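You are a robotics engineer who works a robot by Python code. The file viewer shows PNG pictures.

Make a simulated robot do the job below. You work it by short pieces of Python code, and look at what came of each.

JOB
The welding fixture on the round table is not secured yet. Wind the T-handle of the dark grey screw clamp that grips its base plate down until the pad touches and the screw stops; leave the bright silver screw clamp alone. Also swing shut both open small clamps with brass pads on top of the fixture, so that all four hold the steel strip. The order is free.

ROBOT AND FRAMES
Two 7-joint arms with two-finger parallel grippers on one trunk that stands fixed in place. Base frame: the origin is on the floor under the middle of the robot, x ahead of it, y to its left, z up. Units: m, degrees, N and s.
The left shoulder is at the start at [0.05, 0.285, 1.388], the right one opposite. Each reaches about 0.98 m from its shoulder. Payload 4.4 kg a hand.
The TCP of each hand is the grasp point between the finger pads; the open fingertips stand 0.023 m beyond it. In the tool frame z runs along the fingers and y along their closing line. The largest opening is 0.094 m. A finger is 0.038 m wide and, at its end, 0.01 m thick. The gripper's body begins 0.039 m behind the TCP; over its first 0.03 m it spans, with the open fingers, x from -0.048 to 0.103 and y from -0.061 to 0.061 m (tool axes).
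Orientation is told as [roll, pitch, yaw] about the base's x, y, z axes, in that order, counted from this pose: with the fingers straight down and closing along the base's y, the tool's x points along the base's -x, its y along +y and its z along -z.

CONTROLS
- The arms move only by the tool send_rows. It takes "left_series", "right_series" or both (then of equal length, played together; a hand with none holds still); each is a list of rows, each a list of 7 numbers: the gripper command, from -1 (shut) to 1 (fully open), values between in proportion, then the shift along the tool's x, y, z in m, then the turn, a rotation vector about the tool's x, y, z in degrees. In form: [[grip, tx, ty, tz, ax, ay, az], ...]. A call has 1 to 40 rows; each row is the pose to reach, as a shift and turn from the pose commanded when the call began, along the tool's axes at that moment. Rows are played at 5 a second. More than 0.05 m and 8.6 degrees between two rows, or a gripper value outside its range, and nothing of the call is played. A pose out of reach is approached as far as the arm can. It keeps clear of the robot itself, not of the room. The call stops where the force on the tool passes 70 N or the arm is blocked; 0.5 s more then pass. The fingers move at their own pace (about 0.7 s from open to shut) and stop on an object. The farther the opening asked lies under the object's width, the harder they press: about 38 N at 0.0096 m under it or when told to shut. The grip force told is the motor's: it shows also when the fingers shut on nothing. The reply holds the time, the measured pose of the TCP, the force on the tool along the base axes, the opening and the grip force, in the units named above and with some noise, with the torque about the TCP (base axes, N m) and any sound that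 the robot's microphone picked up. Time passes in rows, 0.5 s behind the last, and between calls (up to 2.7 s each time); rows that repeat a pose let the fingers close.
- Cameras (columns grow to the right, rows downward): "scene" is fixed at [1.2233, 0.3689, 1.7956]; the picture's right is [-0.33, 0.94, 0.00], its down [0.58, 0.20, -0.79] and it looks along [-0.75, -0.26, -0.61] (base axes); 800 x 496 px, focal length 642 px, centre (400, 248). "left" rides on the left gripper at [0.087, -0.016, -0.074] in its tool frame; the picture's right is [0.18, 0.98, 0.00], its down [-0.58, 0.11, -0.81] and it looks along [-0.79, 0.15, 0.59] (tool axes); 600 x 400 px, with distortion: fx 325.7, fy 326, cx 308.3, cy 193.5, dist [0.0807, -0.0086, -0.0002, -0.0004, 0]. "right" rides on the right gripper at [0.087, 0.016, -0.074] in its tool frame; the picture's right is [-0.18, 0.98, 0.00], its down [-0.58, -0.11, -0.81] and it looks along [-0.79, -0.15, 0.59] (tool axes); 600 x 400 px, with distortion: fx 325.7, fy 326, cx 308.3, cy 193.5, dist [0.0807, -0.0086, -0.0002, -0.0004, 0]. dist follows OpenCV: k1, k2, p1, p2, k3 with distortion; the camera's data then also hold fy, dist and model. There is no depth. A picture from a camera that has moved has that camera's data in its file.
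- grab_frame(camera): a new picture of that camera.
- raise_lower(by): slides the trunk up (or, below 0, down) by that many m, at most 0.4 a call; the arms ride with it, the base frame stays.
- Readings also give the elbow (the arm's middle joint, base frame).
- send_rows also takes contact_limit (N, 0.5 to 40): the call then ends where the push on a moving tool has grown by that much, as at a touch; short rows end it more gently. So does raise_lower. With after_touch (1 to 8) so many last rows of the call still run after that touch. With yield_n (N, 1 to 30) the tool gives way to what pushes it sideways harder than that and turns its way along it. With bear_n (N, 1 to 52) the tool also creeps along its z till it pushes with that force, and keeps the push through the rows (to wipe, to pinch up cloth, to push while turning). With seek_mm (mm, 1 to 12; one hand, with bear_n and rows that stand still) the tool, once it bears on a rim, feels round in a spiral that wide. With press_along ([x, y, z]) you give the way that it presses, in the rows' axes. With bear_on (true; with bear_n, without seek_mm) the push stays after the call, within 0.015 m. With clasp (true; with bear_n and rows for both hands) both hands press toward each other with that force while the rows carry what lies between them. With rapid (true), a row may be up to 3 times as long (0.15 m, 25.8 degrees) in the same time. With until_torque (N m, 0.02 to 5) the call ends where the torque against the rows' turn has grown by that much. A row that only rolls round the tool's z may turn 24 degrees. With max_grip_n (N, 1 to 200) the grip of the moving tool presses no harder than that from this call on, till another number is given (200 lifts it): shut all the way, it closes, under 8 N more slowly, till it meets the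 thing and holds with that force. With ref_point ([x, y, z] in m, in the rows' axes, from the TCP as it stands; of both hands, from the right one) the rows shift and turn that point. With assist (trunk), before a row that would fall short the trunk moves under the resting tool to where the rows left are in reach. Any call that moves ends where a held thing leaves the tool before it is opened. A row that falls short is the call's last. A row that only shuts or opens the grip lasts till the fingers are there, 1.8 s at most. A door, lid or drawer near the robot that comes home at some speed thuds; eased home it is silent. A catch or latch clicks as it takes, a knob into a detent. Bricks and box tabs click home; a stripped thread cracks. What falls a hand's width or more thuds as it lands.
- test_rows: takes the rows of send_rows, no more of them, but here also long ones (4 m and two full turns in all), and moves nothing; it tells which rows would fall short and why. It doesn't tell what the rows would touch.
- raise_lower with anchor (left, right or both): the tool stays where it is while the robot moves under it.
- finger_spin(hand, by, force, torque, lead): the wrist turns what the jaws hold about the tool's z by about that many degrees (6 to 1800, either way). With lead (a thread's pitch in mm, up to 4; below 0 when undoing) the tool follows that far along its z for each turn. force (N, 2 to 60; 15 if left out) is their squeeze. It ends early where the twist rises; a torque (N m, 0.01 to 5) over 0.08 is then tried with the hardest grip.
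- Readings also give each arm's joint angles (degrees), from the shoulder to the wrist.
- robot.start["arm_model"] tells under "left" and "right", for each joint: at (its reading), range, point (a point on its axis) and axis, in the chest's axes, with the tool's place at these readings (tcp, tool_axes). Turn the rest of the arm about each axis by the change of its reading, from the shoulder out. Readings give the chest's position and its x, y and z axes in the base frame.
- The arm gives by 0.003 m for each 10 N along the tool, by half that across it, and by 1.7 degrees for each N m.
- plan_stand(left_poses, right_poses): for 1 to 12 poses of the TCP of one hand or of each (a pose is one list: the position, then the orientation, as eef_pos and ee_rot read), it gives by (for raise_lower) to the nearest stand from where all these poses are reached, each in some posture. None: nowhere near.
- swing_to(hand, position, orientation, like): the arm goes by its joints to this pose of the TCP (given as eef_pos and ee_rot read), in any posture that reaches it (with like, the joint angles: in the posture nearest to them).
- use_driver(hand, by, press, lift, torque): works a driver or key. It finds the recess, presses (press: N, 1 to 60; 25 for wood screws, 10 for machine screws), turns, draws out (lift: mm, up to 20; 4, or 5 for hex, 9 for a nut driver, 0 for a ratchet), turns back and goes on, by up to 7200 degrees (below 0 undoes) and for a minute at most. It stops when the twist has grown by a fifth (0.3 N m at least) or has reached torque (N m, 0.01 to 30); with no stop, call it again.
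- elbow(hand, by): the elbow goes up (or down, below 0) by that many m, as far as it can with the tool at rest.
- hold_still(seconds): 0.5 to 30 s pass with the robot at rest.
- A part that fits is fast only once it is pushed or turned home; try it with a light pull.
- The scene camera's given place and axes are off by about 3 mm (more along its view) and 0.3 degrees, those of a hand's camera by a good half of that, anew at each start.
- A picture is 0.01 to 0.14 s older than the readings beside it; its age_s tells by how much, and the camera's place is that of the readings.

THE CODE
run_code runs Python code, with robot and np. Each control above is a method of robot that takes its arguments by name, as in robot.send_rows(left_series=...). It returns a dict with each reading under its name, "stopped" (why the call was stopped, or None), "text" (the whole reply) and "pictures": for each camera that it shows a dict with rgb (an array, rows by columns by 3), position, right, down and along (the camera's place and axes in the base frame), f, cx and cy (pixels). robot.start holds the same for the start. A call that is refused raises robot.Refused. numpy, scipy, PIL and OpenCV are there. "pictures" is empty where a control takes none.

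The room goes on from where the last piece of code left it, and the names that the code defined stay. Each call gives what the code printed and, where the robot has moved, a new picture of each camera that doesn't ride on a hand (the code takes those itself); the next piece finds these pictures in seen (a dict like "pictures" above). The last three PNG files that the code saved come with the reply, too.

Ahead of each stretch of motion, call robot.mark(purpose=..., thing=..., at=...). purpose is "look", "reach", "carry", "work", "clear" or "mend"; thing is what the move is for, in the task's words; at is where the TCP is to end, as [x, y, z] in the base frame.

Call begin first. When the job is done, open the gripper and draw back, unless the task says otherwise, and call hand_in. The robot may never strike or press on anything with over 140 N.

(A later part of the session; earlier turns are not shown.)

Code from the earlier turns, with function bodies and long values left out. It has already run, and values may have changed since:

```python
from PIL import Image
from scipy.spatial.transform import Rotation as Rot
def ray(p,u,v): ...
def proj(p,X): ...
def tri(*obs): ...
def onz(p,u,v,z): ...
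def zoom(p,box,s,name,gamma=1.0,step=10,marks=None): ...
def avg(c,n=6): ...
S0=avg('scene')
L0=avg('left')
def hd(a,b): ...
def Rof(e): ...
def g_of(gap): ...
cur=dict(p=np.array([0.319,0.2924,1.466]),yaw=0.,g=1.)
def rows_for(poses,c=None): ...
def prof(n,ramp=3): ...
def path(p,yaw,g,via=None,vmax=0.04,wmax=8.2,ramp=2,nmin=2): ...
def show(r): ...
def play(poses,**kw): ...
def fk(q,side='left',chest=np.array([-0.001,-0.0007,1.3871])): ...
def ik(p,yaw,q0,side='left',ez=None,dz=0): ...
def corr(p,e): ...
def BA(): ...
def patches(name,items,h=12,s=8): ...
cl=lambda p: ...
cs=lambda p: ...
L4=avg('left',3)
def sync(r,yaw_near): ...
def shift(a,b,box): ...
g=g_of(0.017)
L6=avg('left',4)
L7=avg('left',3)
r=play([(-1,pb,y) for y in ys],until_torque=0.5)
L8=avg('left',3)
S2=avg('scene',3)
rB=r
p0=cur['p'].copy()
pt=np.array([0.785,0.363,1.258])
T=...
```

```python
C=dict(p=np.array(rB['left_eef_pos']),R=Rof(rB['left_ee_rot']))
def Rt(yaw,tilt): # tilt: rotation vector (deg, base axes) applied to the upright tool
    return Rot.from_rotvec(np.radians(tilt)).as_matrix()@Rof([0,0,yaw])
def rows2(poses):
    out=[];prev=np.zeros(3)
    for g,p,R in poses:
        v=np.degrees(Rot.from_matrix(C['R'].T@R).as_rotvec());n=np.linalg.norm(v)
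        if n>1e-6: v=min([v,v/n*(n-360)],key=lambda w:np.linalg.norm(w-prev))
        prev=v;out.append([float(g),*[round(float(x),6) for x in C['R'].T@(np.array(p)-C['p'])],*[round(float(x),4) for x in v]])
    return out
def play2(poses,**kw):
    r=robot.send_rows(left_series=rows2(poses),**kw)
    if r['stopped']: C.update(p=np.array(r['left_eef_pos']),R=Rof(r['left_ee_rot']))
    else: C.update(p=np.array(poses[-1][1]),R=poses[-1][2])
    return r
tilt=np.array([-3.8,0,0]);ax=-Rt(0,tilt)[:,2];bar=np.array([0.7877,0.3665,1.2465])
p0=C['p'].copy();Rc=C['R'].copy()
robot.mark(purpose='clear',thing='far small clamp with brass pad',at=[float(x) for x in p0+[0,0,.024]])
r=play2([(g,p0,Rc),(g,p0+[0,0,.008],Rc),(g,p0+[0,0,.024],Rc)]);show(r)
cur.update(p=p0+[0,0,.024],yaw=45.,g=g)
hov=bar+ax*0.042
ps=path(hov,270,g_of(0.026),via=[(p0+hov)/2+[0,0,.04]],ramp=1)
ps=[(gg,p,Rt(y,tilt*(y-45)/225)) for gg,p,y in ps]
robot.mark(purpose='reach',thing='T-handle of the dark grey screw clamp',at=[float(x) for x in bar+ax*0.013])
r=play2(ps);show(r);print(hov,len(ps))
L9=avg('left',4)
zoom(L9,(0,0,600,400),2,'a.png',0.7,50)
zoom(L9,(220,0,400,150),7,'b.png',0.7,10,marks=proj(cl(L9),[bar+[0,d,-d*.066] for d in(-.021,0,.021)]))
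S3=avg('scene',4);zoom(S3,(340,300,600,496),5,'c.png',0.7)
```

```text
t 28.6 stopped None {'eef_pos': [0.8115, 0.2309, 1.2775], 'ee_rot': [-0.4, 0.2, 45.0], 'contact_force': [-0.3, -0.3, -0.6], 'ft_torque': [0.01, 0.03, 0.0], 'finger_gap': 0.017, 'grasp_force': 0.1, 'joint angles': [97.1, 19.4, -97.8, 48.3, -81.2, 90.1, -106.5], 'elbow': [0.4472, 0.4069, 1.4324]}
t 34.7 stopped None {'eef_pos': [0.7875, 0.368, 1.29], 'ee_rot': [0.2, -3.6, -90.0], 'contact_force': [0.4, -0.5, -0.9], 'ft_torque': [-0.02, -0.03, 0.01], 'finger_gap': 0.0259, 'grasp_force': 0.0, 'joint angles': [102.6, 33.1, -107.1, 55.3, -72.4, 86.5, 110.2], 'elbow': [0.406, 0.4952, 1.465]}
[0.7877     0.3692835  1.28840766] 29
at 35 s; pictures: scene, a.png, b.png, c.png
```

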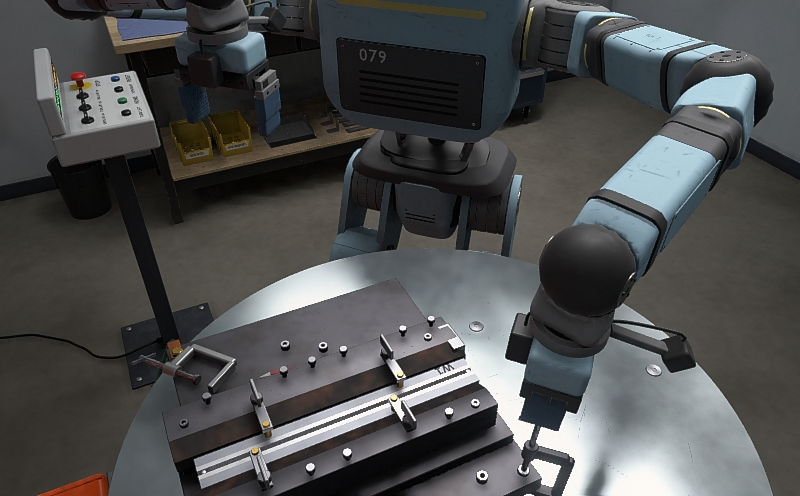

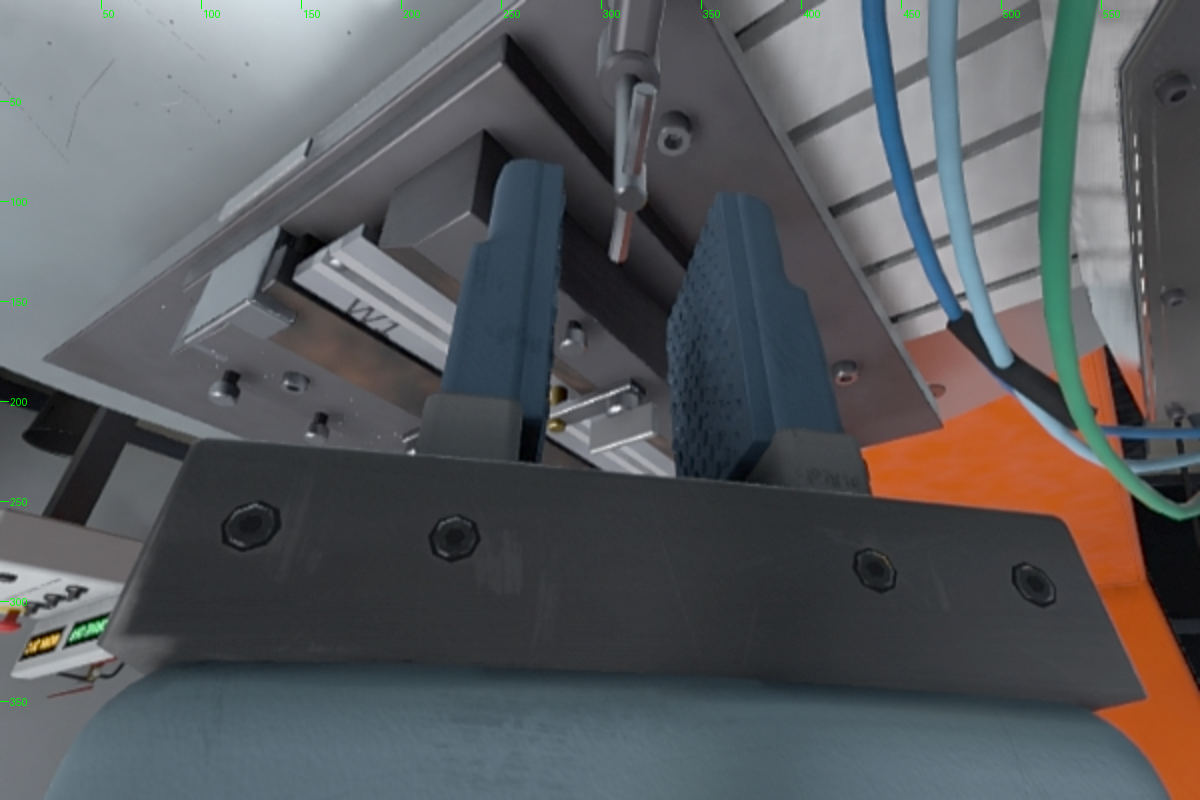

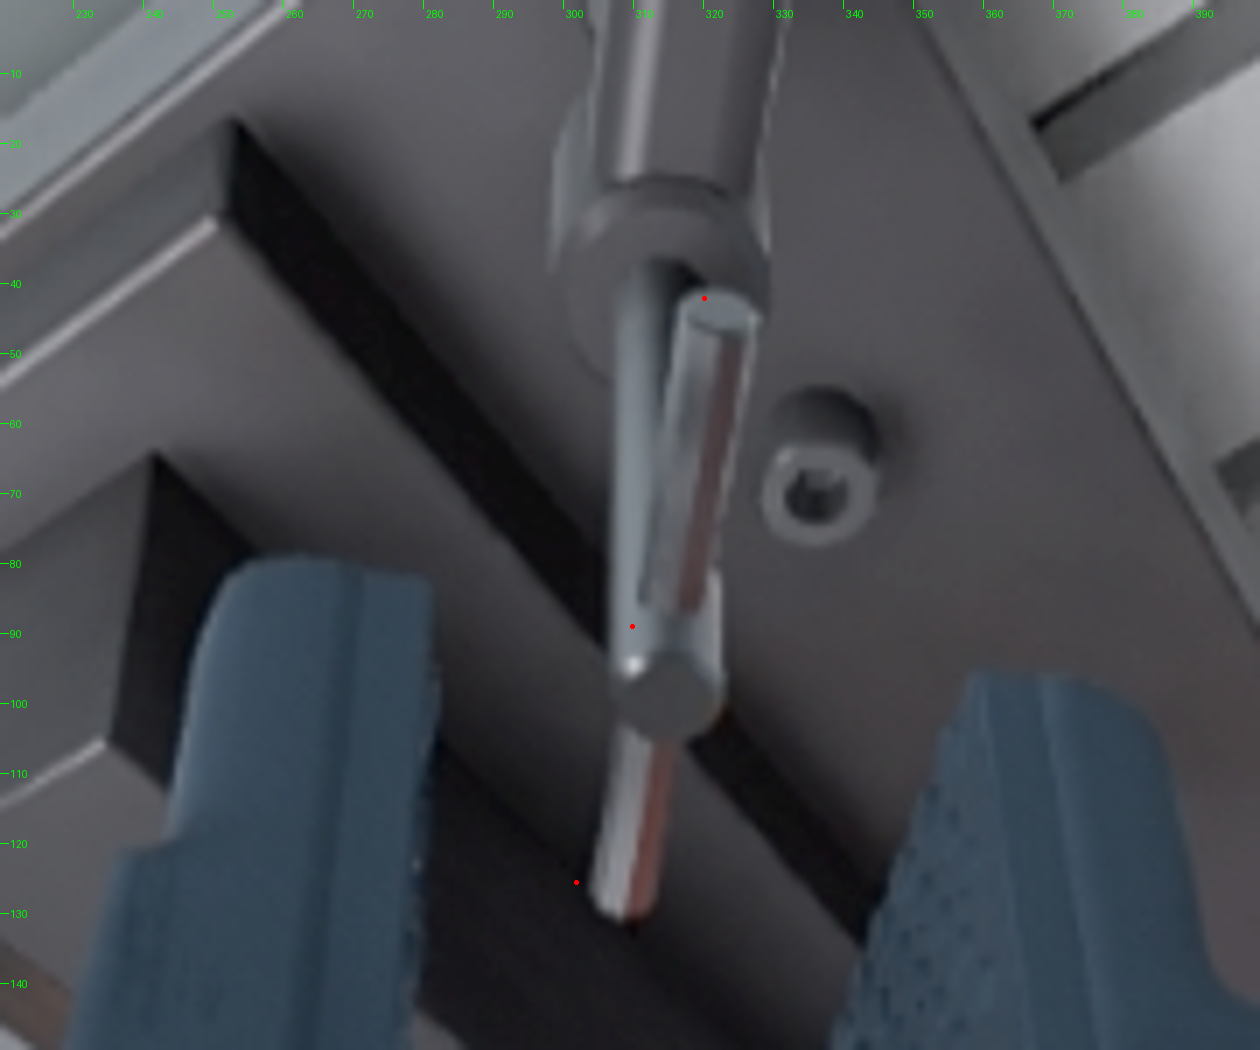

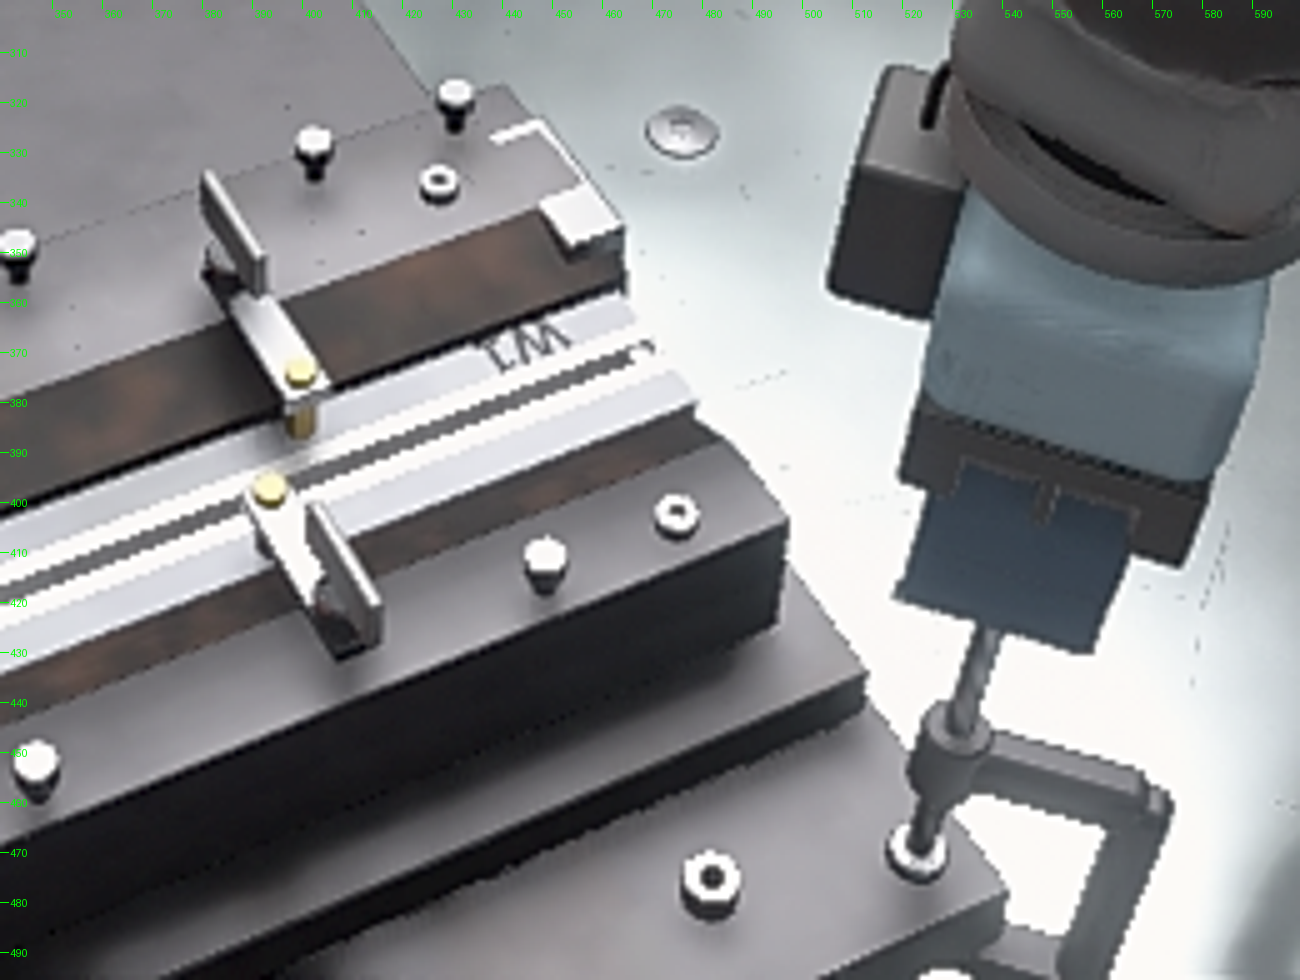

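```python
e1=tri((cl(L9),308.3,127.5),(cs(S0),518.3,417.3),(cl(L6),12,109));e2=tri((cl(L9),322,43.8),(cs(S0),558.6,428.6));top=tri((cl(L9),314.6,99),(cs(S0),539,419.5))
print(e1,e2,top,tri((cl(L9),314,42.5),(cl(L8),451,210),(cl(L6),5,47.5),(cs(S0),531.3,445.3)),hd(e1[0],e2[0]))
bar=(e1[0]+e2[0])/2;print(bar);assert np.linalg.norm(bar-[0.789,0.366,1.247])<0.003
gp=bar+ax*0.011;yw=180+hd(e1[0],e2[0])[0];assert abs(yw-270)<4
p0=C['p'].copy()
r=play2([(g_of(0.026),p0+(gp-p0)*s,Rt(270+(yw-270)*s,tilt)) for s in prof(6,1)],contact_limit=5);show(r);assert not r['stopped']
robot.mark(purpose='work',thing='T-handle of the dark grey screw clamp',at=[float(x) for x in gp])
r=play2([(-1,gp,Rt(yw,tilt))]*2);show(r)
L10=avg('left',3);S4=avg('scene',3)
assert 0.003<r['left_finger_gap']<0.009 and np.linalg.norm(r['left_contact_force'])<12
r=play2([(-1,gp-ax*0.0003*s,Rt(yw-90*s,tilt)) for s in prof(12,1)],until_torque=0.4);print(r['text'])
L11=avg('left',3);S5=avg('scene',3)
def side(ps,box,s,name,gamma=.7):
    ims=[]
    for p in ps: zoom(p,box,s,'/tmp/t.bmp',gamma,10 if s>3 else 50);ims.append(np.array(Image.open('/tmp/t.bmp')))
    Image.fromarray(np.hstack(ims)).save(name)
side([S0,S4,S5],(500,400,590,496),6,'a.png');side([L10,L11],(150,0,450,250),3,'b.png')
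```

```text
(array([0.7899, 0.3451, 1.2486]), [0.0011, 0.0015, 0.0011]) (array([0.7879, 0.3876, 1.2473]), [0.0008, 0.0008]) (array([0.789 , 0.3669, 1.254 ]), [0.001, 0.001]) (array([0.7885, 0.364 , 1.2096]), [0.0012, 0.0007, 0.0008, 0.0002]) (92.7, 0.0425, array([0.7889, 0.3664, 1.2479]))
[0.7889  0.36635 1.24795]
t 36.5 stopped None {'eef_pos': [0.7891, 0.3655, 1.258], 'ee_rot': [-0.3, -3.6, -87.2], 'contact_force': [-0.9, 0.3, -0.3], 'ft_torque': [-0.02, 0.0, -0.01], 'finger_gap': 0.0259, 'grasp_force': 0.0, 'joint angles': [100.3, 32.9, -107.4, 55.2, -72.7, 84.4, 112.8], 'elbow': [0.4083, 0.4966, 1.4471]}
t 37.2 stopped None {'eef_pos': [0.7878, 0.3649, 1.259], 'ee_rot': [0.1, -3.4, -87.4], 'contact_force': [-0.5, -0.8, 0.5], 'mean force': [0.0, -0.01, -0.17], 'ft_torque': [-0.06, -0.01, 0.01], 'finger_gap': 0.0059, 'grasp_force': 38.2, 'joint angles': [100.5, 33.0, -107.4, 55.6, -73.0, 84.0, 113.1], 'elbow': [0.4088, 0.4968, 1.451]}
t: 40.0
left_eef_pos: [0.7868, 0.3656, 1.2597]
left_ee_rot: [3.6, 0.2, -177.5]
left_contact_force: [2.4, -2.1, 1.0]
left_ft_torque: [0.06, -0.2, 0.01]
left_finger_gap: 0.0059
left_grasp_force: 37.1
left_joint angles: [98.5, 33.9, -102.7, 56.2, -76.5, 85.7, 23.4]
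left_elbow: [0.4059, 0.5031, 1.4353]
right_eef_pos: [0.5842, -0.0845, 1.4344]
right_ee_rot: [0.1, 0.0, 0.0]
right_contact_force: [0.5, 0.4, -0.3]
right_ft_torque: [-0.02, -0.01, -0.01]
right_finger_gap: 0.0942
right_grasp_force: 0.0
right_joint angles: [107.6, 24.4, -84.8, 90.3, -73.6, 102.0, -111.6]
right_elbow: [0.4218, -0.4418, 1.5057]
left joints allow a turn about the tool's z of: [190.0, -150.0]
trunk travel left (down, up): [-0.467, 0.096]
chest position: [-0.0002, 0.0005, 1.3884]
chest axes: [[1.0, 0.0, -0.0004], [0.0, 1.0, 0.0003], [0.0004, -0.0003, 1.0]]
at 40 s; pictures: scene, a.png, b.png
```

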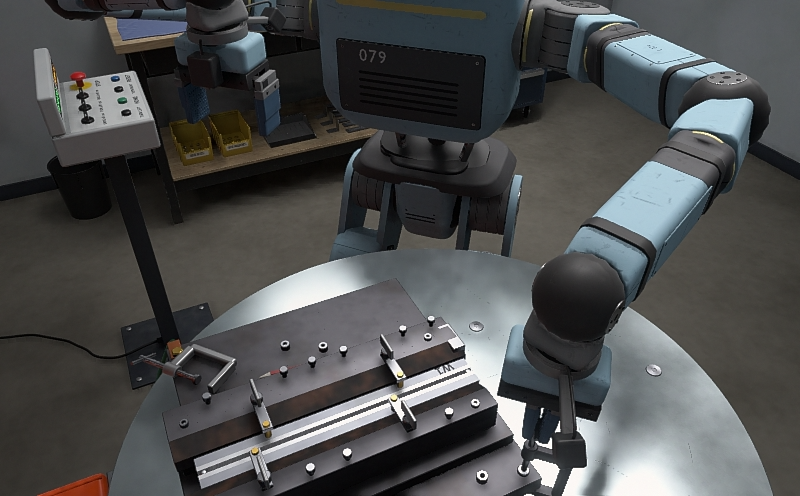

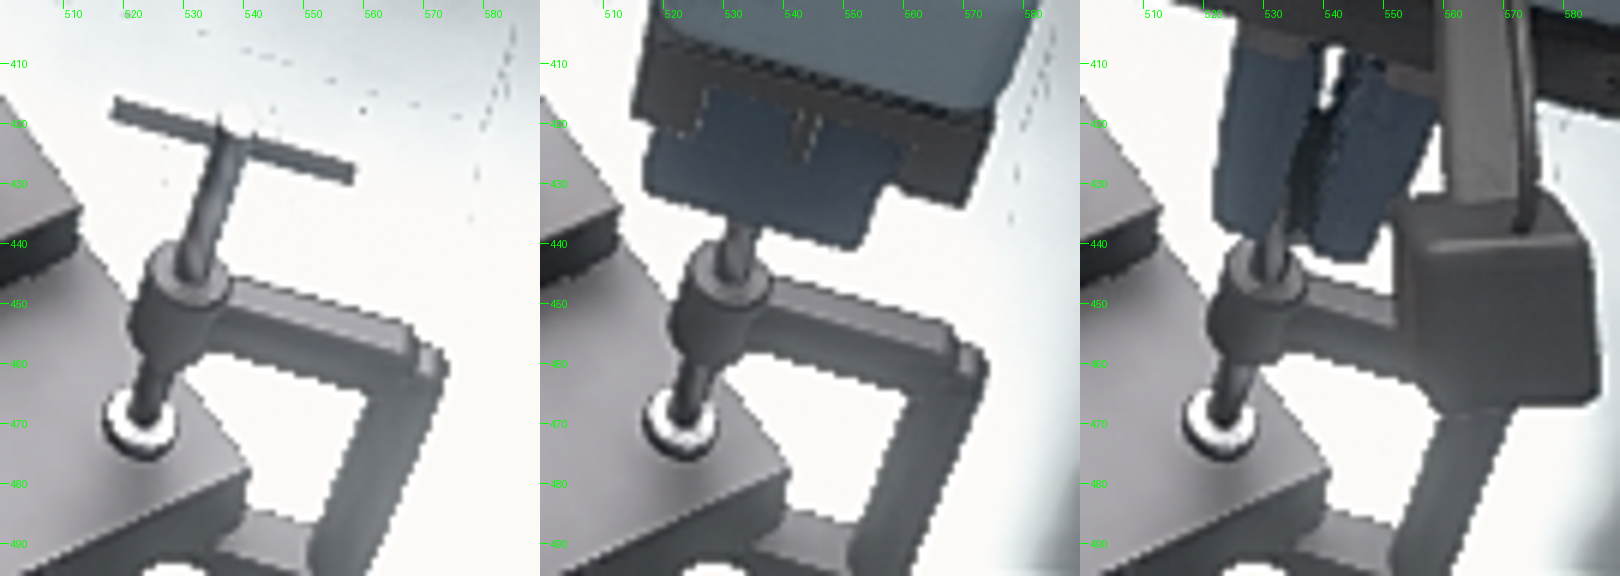

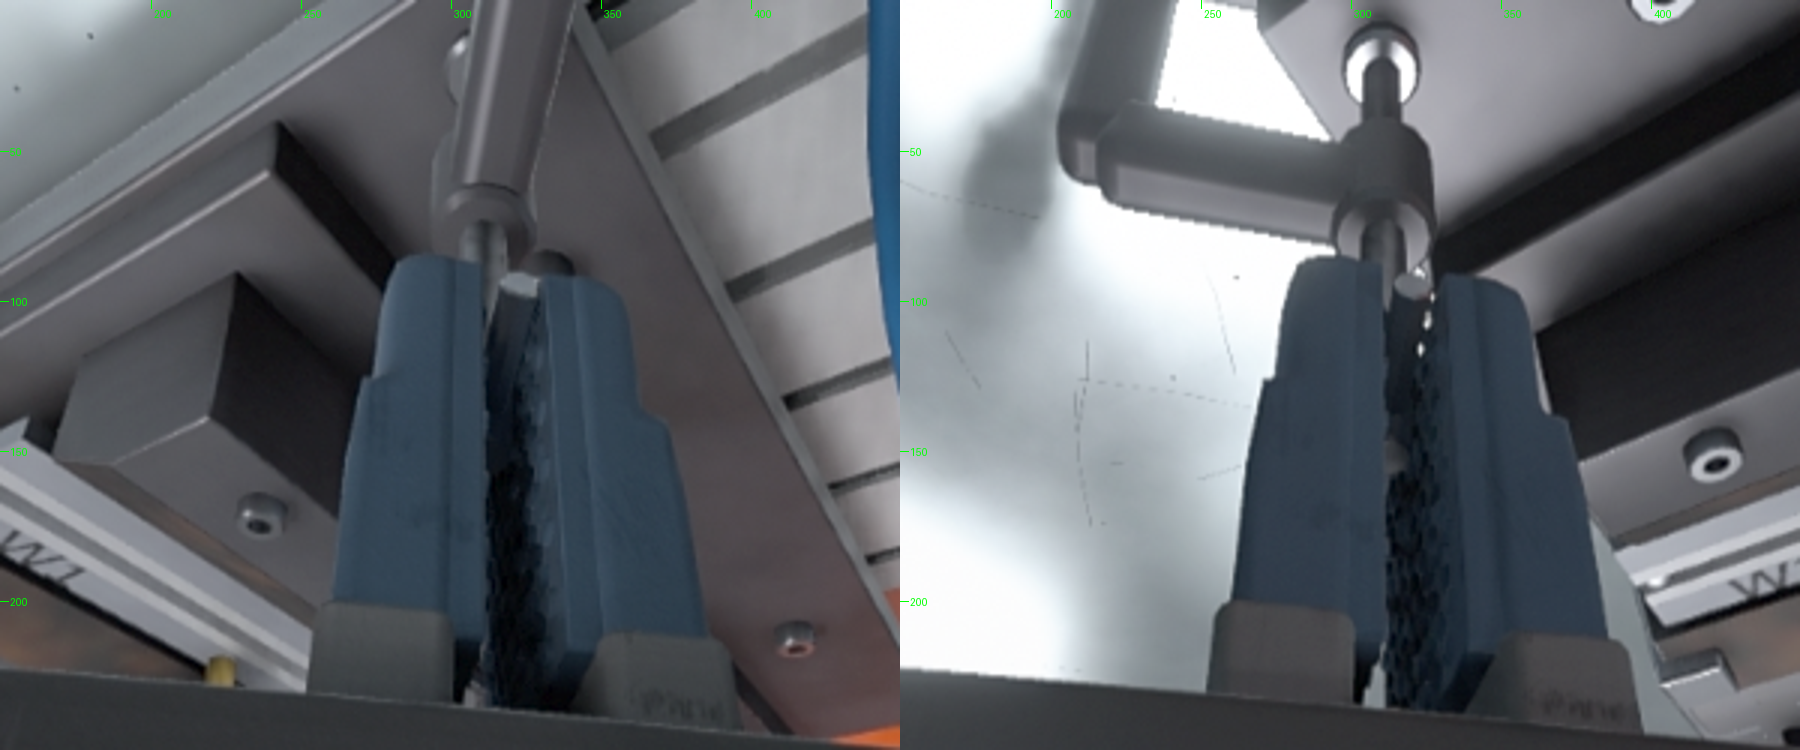

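```python
yw-=90;gp=C['p'].copy()
r=play2([(-1,gp-ax*0.0005*s,Rt(yw-180*s,tilt)) for s in prof(16,2)],until_torque=0.4);print(r['text'])
L12=avg('left',3);S6=avg('scene',4)
side([S0,S5,S6],(500,400,590,496),6,'a.png');side([L11,L12],(150,0,450,250),3,'b.png')
```

```text
t: 43.6
left_eef_pos: [0.7883, 0.3629, 1.2588]
left_ee_rot: [-3.1, 0.4, 2.6]
left_contact_force: [5.1, -5.1, 2.0]
left_ft_torque: [0.25, 0.1, 0.1]
left_finger_gap: 0.006
left_grasp_force: 38.0
left_joint angles: [95.3, 33.6, -95.9, 55.3, -81.6, 89.1, -156.0]
left_elbow: [0.411, 0.5014, 1.4161]
right_eef_pos: [0.5837, -0.0856, 1.4347]
right_ee_rot: [0.1, 0.0, 0.0]
right_contact_force: [-0.2, 0.4, 0.1]
right_ft_torque: [-0.03, 0.0, -0.01]
right_finger_gap: 0.0942
right_grasp_force: 0.0
right_joint angles: [107.7, 24.4, -84.8, 90.2, -73.5, 102.1, -111.7]
right_elbow: [0.4218, -0.4418, 1.5057]
left joints allow a turn about the tool's z of: [10.0, -330.0]
trunk travel left (down, up): [-0.467, 0.096]
chest position: [0.0005, -0.0018, 1.3857]
chest axes: [[1.0, 0.0, -0.0005], [0.0, 1.0, 0.001], [0.0005, -0.001, 1.0]]
at 44 s; pictures: scene, a.png, b.png
```

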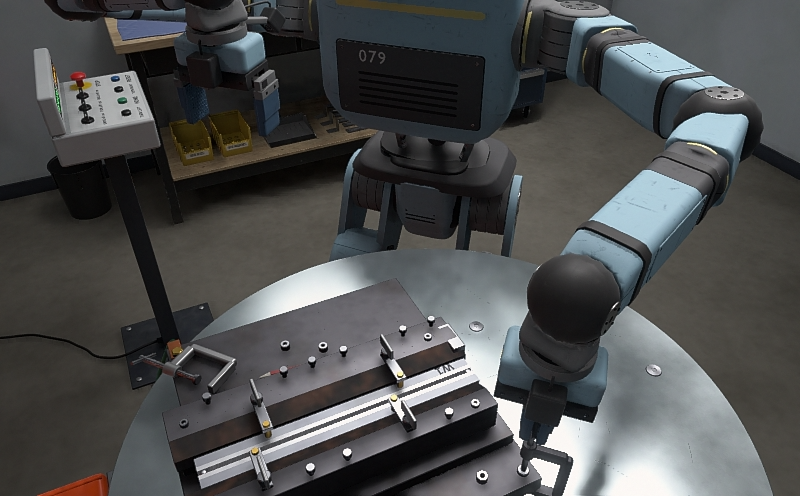

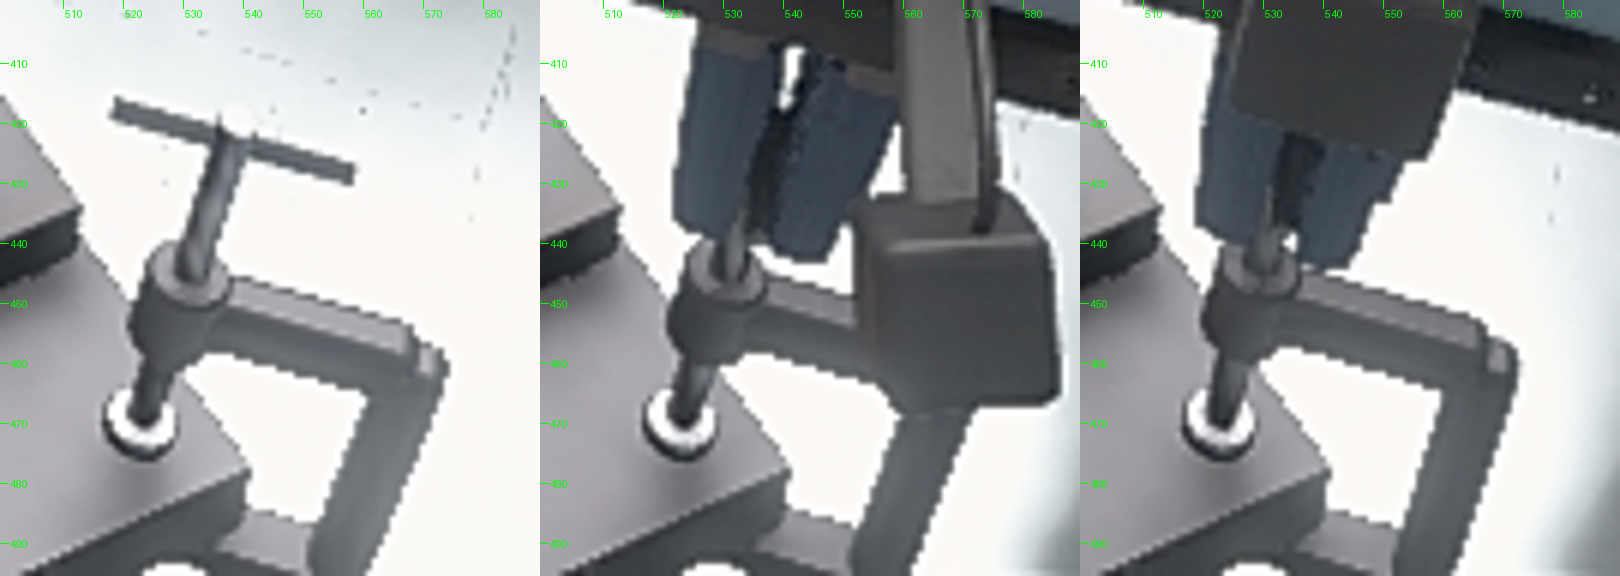

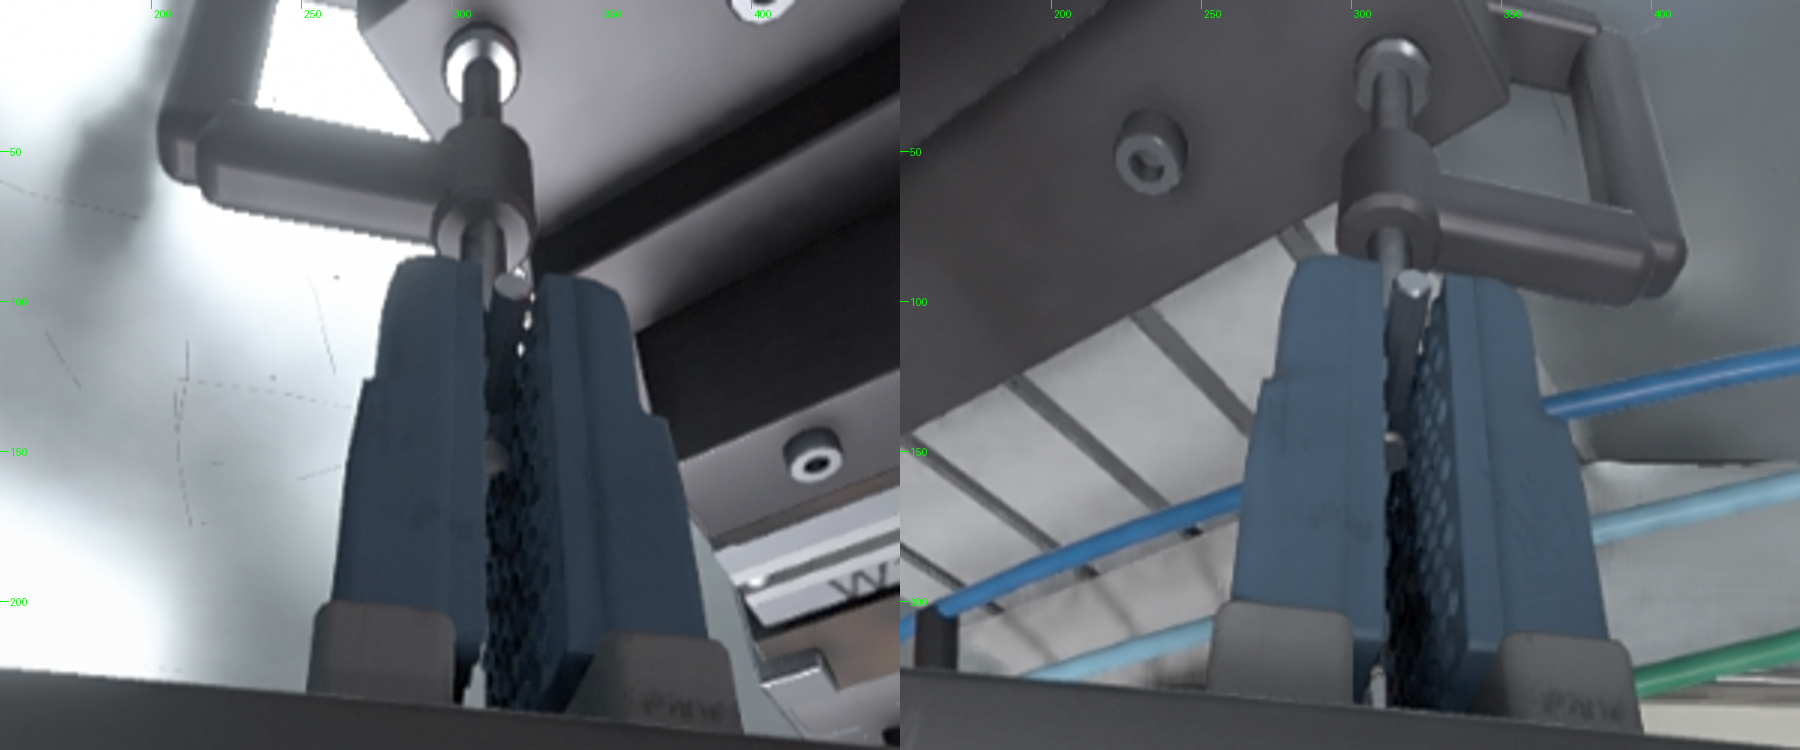

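```python
print('pad',tri((cl(L12),313.7,26.5),(cs(S6),522.8,469.3)),tri((cl(L11),310,23),(cs(S5),523,469.3)),onz(cl(L11),310,23,1.1638),onz(cl(L12),313.7,26.5,1.1638))
print('boss',tri((cl(L12),313,78.5),(cs(S6),529.5,444)),onz(cl(L11),311,78,1.2095),onz(cl(L12),313,78.5,1.21))
print(C['p'],r['left_eef_pos'])
zoom(L12,(280,0,380,170),7,'a.png',0.7)
side([S0,S6],(505,430,580,496),10,'b.png')
```

```text
pad (array([0.7878, 0.3607, 1.163 ]), [0.0004, 0.0004]) (array([0.7913, 0.3601, 1.1691]), [0.0007, 0.0007]) [0.7881 0.3586 1.1638] [0.7873 0.361  1.1638]
boss (array([0.7867, 0.3624, 1.2088]), [0.0005, 0.0005]) [0.7877 0.3608 1.2095] [0.7858 0.3628 1.21  ]
[0.7889     0.36702599 1.25812757] [0.7883, 0.3629, 1.2588]
at 44 s; pictures: a.png, b.png
```

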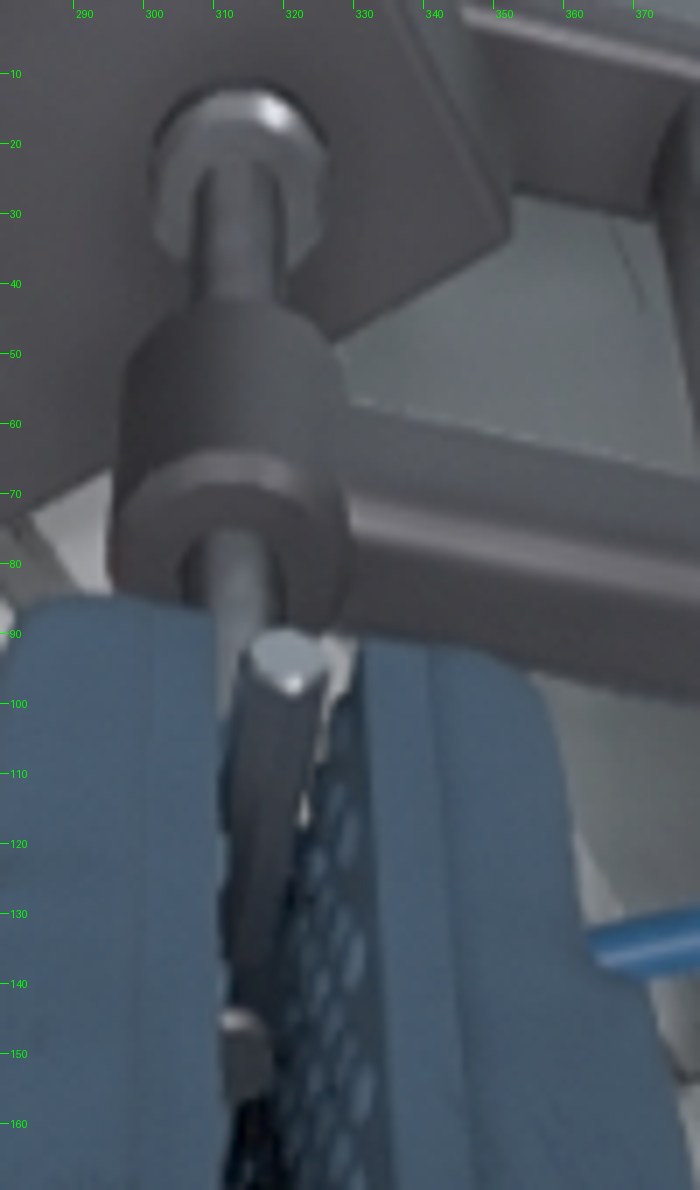

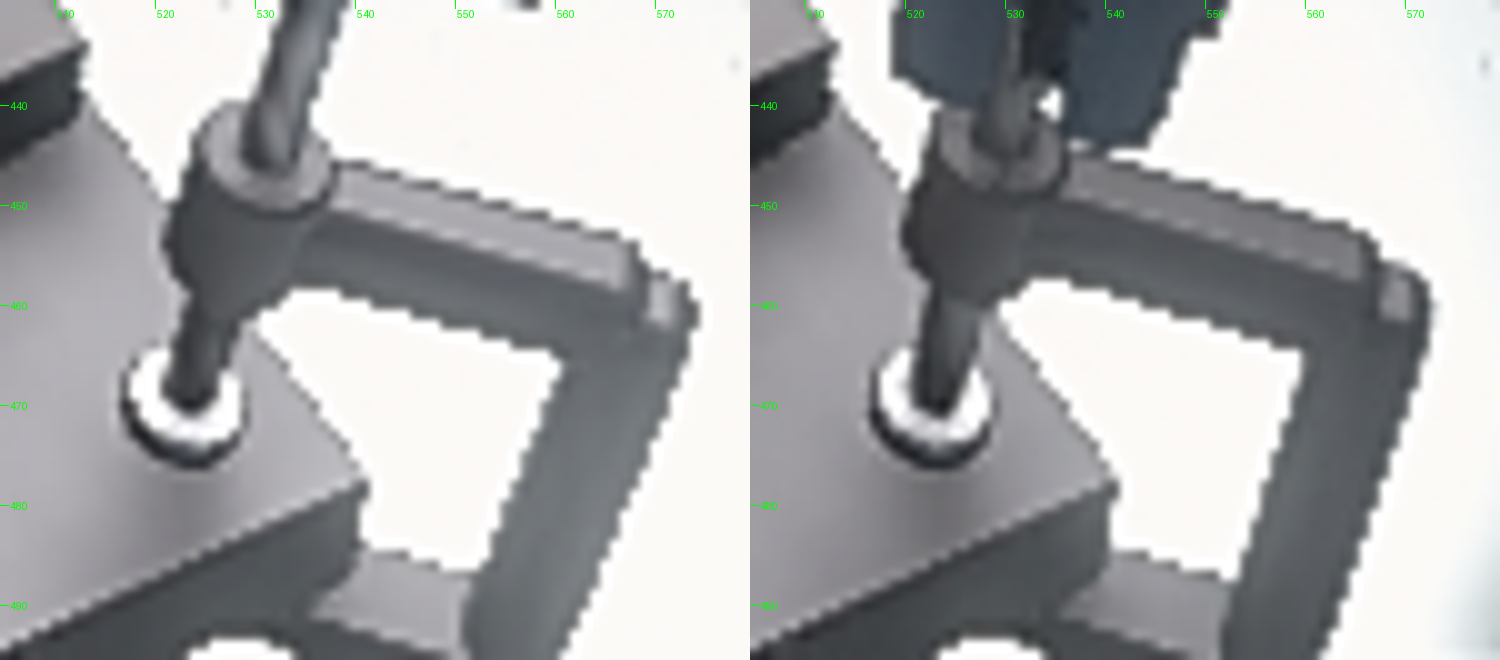

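```python
yw-=180
go=g_of(0.066);tilt=np.array([-1.8,0,0]);gp=np.array([0.7897,0.3640,1.258])
ps=[(go,C['p'].copy(),C['R'].copy()),(go,gp,Rt(yw+7,tilt))]+[(go,gp,Rt(yw+7+173*s,tilt)) for s in prof(9,1)]
r=play2(ps);show(r);yw+=180
L13=avg('left',3);S7=avg('scene',4)
Rm=Rof(r['left_ee_rot']);pm=np.array(r['left_eef_pos'])
zoom(L13,(180,0,460,200),5,'a.png',0.7,marks=proj(cl(L13),[pm+Rm@np.array([x,0,.011]) for x in(-.021,0,.021)]+[pm+Rm@np.array([0,0,z]) for z in(.049,.095)]))
side([S0,S6,S7],(500,400,590,496),6,'b.png')
```

```text
t 47.7 stopped None {'eef_pos': [0.7882, 0.3641, 1.2581], 'ee_rot': [1.9, 0.0, -177.4], 'contact_force': [1.0, 0.1, -0.4], 'ft_torque': [0.0, -0.02, -0.01], 'finger_gap': 0.0655, 'grasp_force': 0.1, 'joint angles': [97.6, 33.2, -101.1, 55.8, -79.2, 87.0, 24.2], 'elbow': [0.4086, 0.4985, 1.4295]}
at 48 s; pictures: scene, a.png, b.png
```

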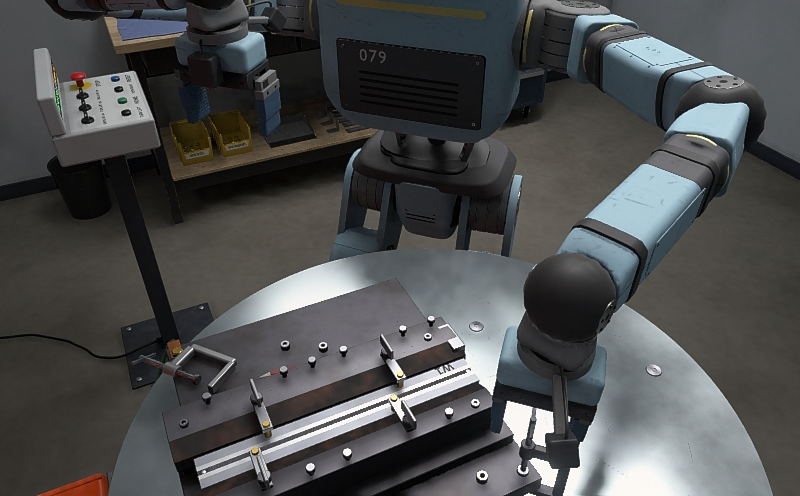

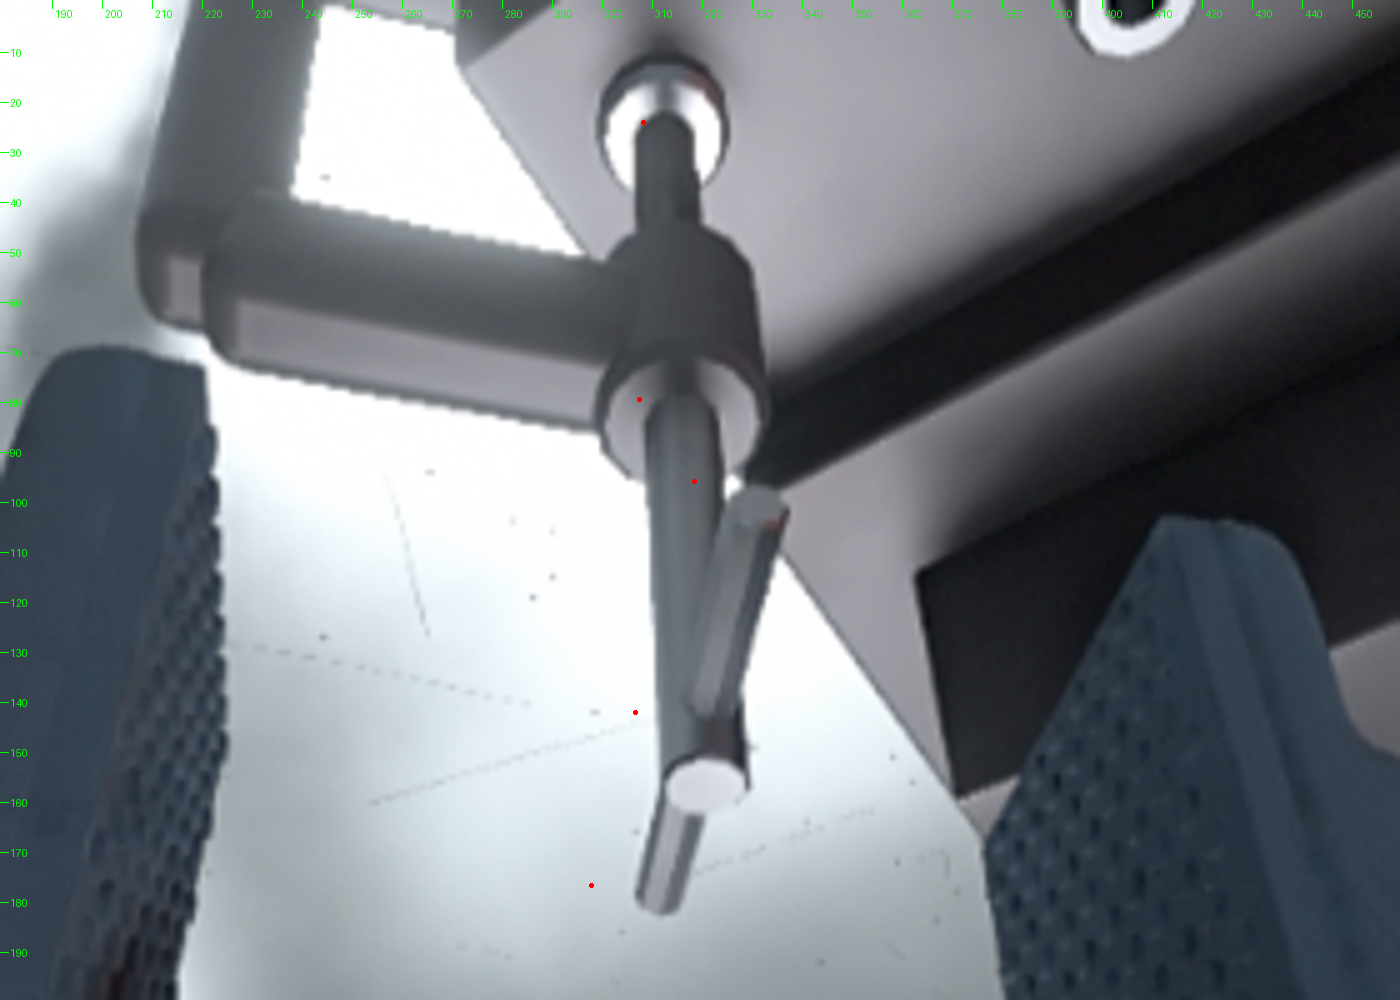

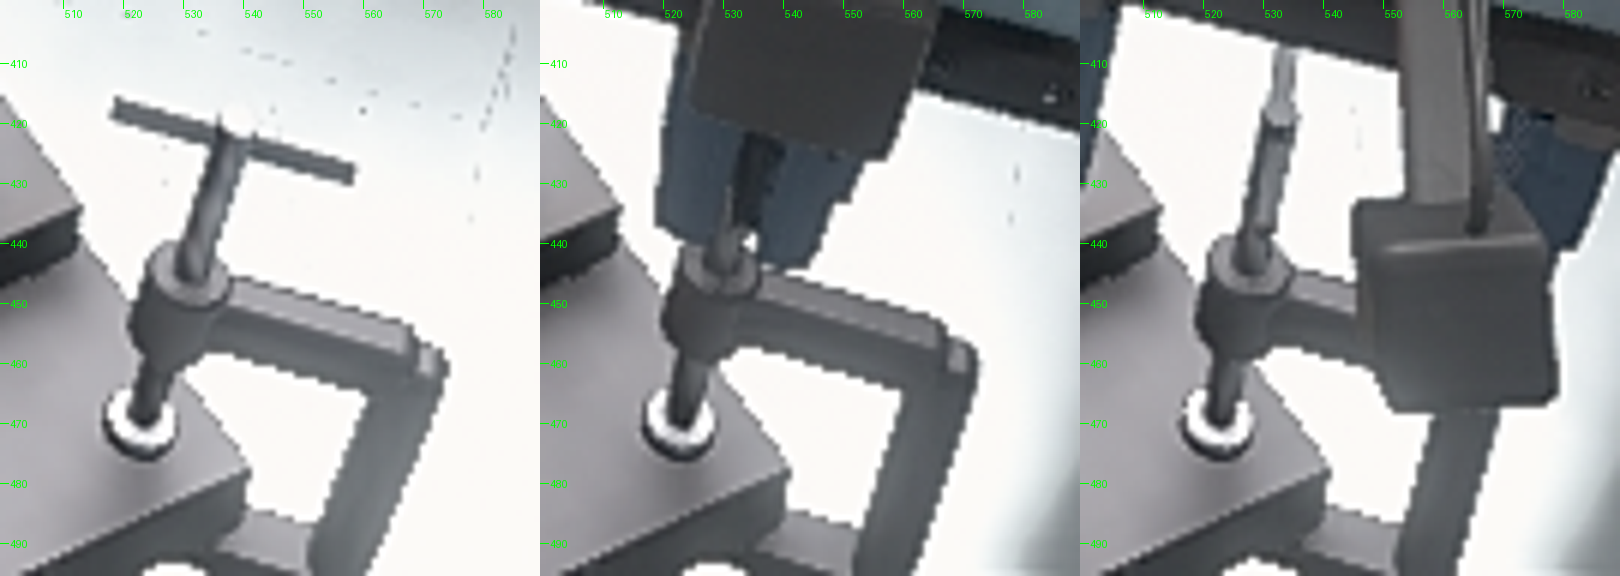

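```python
print(onz(cl(L13),312.5,27,1.1635),onz(cl(L13),316,83.5,1.2098),onz(cl(L13),320.7,156.5,1.2535))
h=hd(onz(cl(L13),311,179,1.2475),onz(cl(L13),331.3,101,1.2475));print(h)
gp=np.array([h[2][0]+0.0018,h[2][1]+0.0003,1.258]);tilt=np.zeros(3);print(gp)
assert np.linalg.norm(gp-C['p'])<0.006
yw=180+h[0];assert abs(yw-183)<6
r=play2([(g_of(0.03),gp,Rt(yw,tilt)),(-1,gp,Rt(yw,tilt)),(-1,gp,Rt(yw,tilt))]);show(r)
assert 0.003<r['left_finger_gap']<0.009 and np.linalg.norm(r['left_contact_force'])<10
r=play2([(-1,gp,Rt(yw-180*s,tilt)) for s in prof(22,2)],until_torque=0.5);print(r['text'])
L14=avg('left',3);S8=avg('scene',4)
side([S0,S7,S8],(500,400,590,496),6,'a.png');side([L13,L14],(150,0,450,250),3,'b.png')
```

```text
[0.7875 0.3585 1.1635] [0.7875 0.3584 1.2098] [0.7883 0.3586 1.2535]
(4.4, 0.0413, array([0.7878, 0.3585, 1.2475]))
[0.7896 0.3588 1.258 ]
t 49.0 stopped None {'eef_pos': [0.7873, 0.3595, 1.2583], 'ee_rot': [-0.1, 0.0, -175.4], 'contact_force': [0.4, 0.6, -0.1], 'mean force': [-0.3, 0.51, 0.17], 'ft_torque': [-0.04, 0.02, -0.01], 'finger_gap': 0.0057, 'grasp_force': 38.1, 'joint angles': [98.0, 32.5, -102.0, 56.1, -80.2, 87.5, 27.2], 'elbow': [0.414, 0.4921, 1.4342]}
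t: 53.7
left_eef_pos: [0.7889, 0.3598, 1.2574]
left_ee_rot: [-0.1, -0.1, 4.8]
left_contact_force: [1.6, 1.5, 0.1]
left_ft_torque: [0.03, 0.01, 0.22]
left_finger_gap: 0.0058
left_grasp_force: 38.2
left_joint angles: [95.7, 32.9, -96.8, 56.1, -84.0, 89.4, -152.3]
left_elbow: [0.4109, 0.497, 1.4189]
right_eef_pos: [0.584, -0.0826, 1.4344]
right_ee_rot: [0.0, 0.0, 0.0]
right_contact_force: [0.2, 1.2, -0.7]
right_ft_torque: [0.01, 0.01, -0.01]
right_finger_gap: 0.0942
right_grasp_force: 0.1
right_joint angles: [107.7, 24.4, -84.8, 90.2, -73.6, 102.1, -111.6]
right_elbow: [0.4218, -0.4418, 1.5057]
left joints allow a turn about the tool's z of: [20.0, -320.0]
trunk travel left (down, up): [-0.466, 0.098]
chest position: [0.0001, -0.0001, 1.3864]
chest axes: [[1.0, 0.0, -0.0006], [0.0, 1.0, -0.0002], [0.0006, 0.0002, 1.0]]
at 54 s; pictures: scene, a.png, b.png
```

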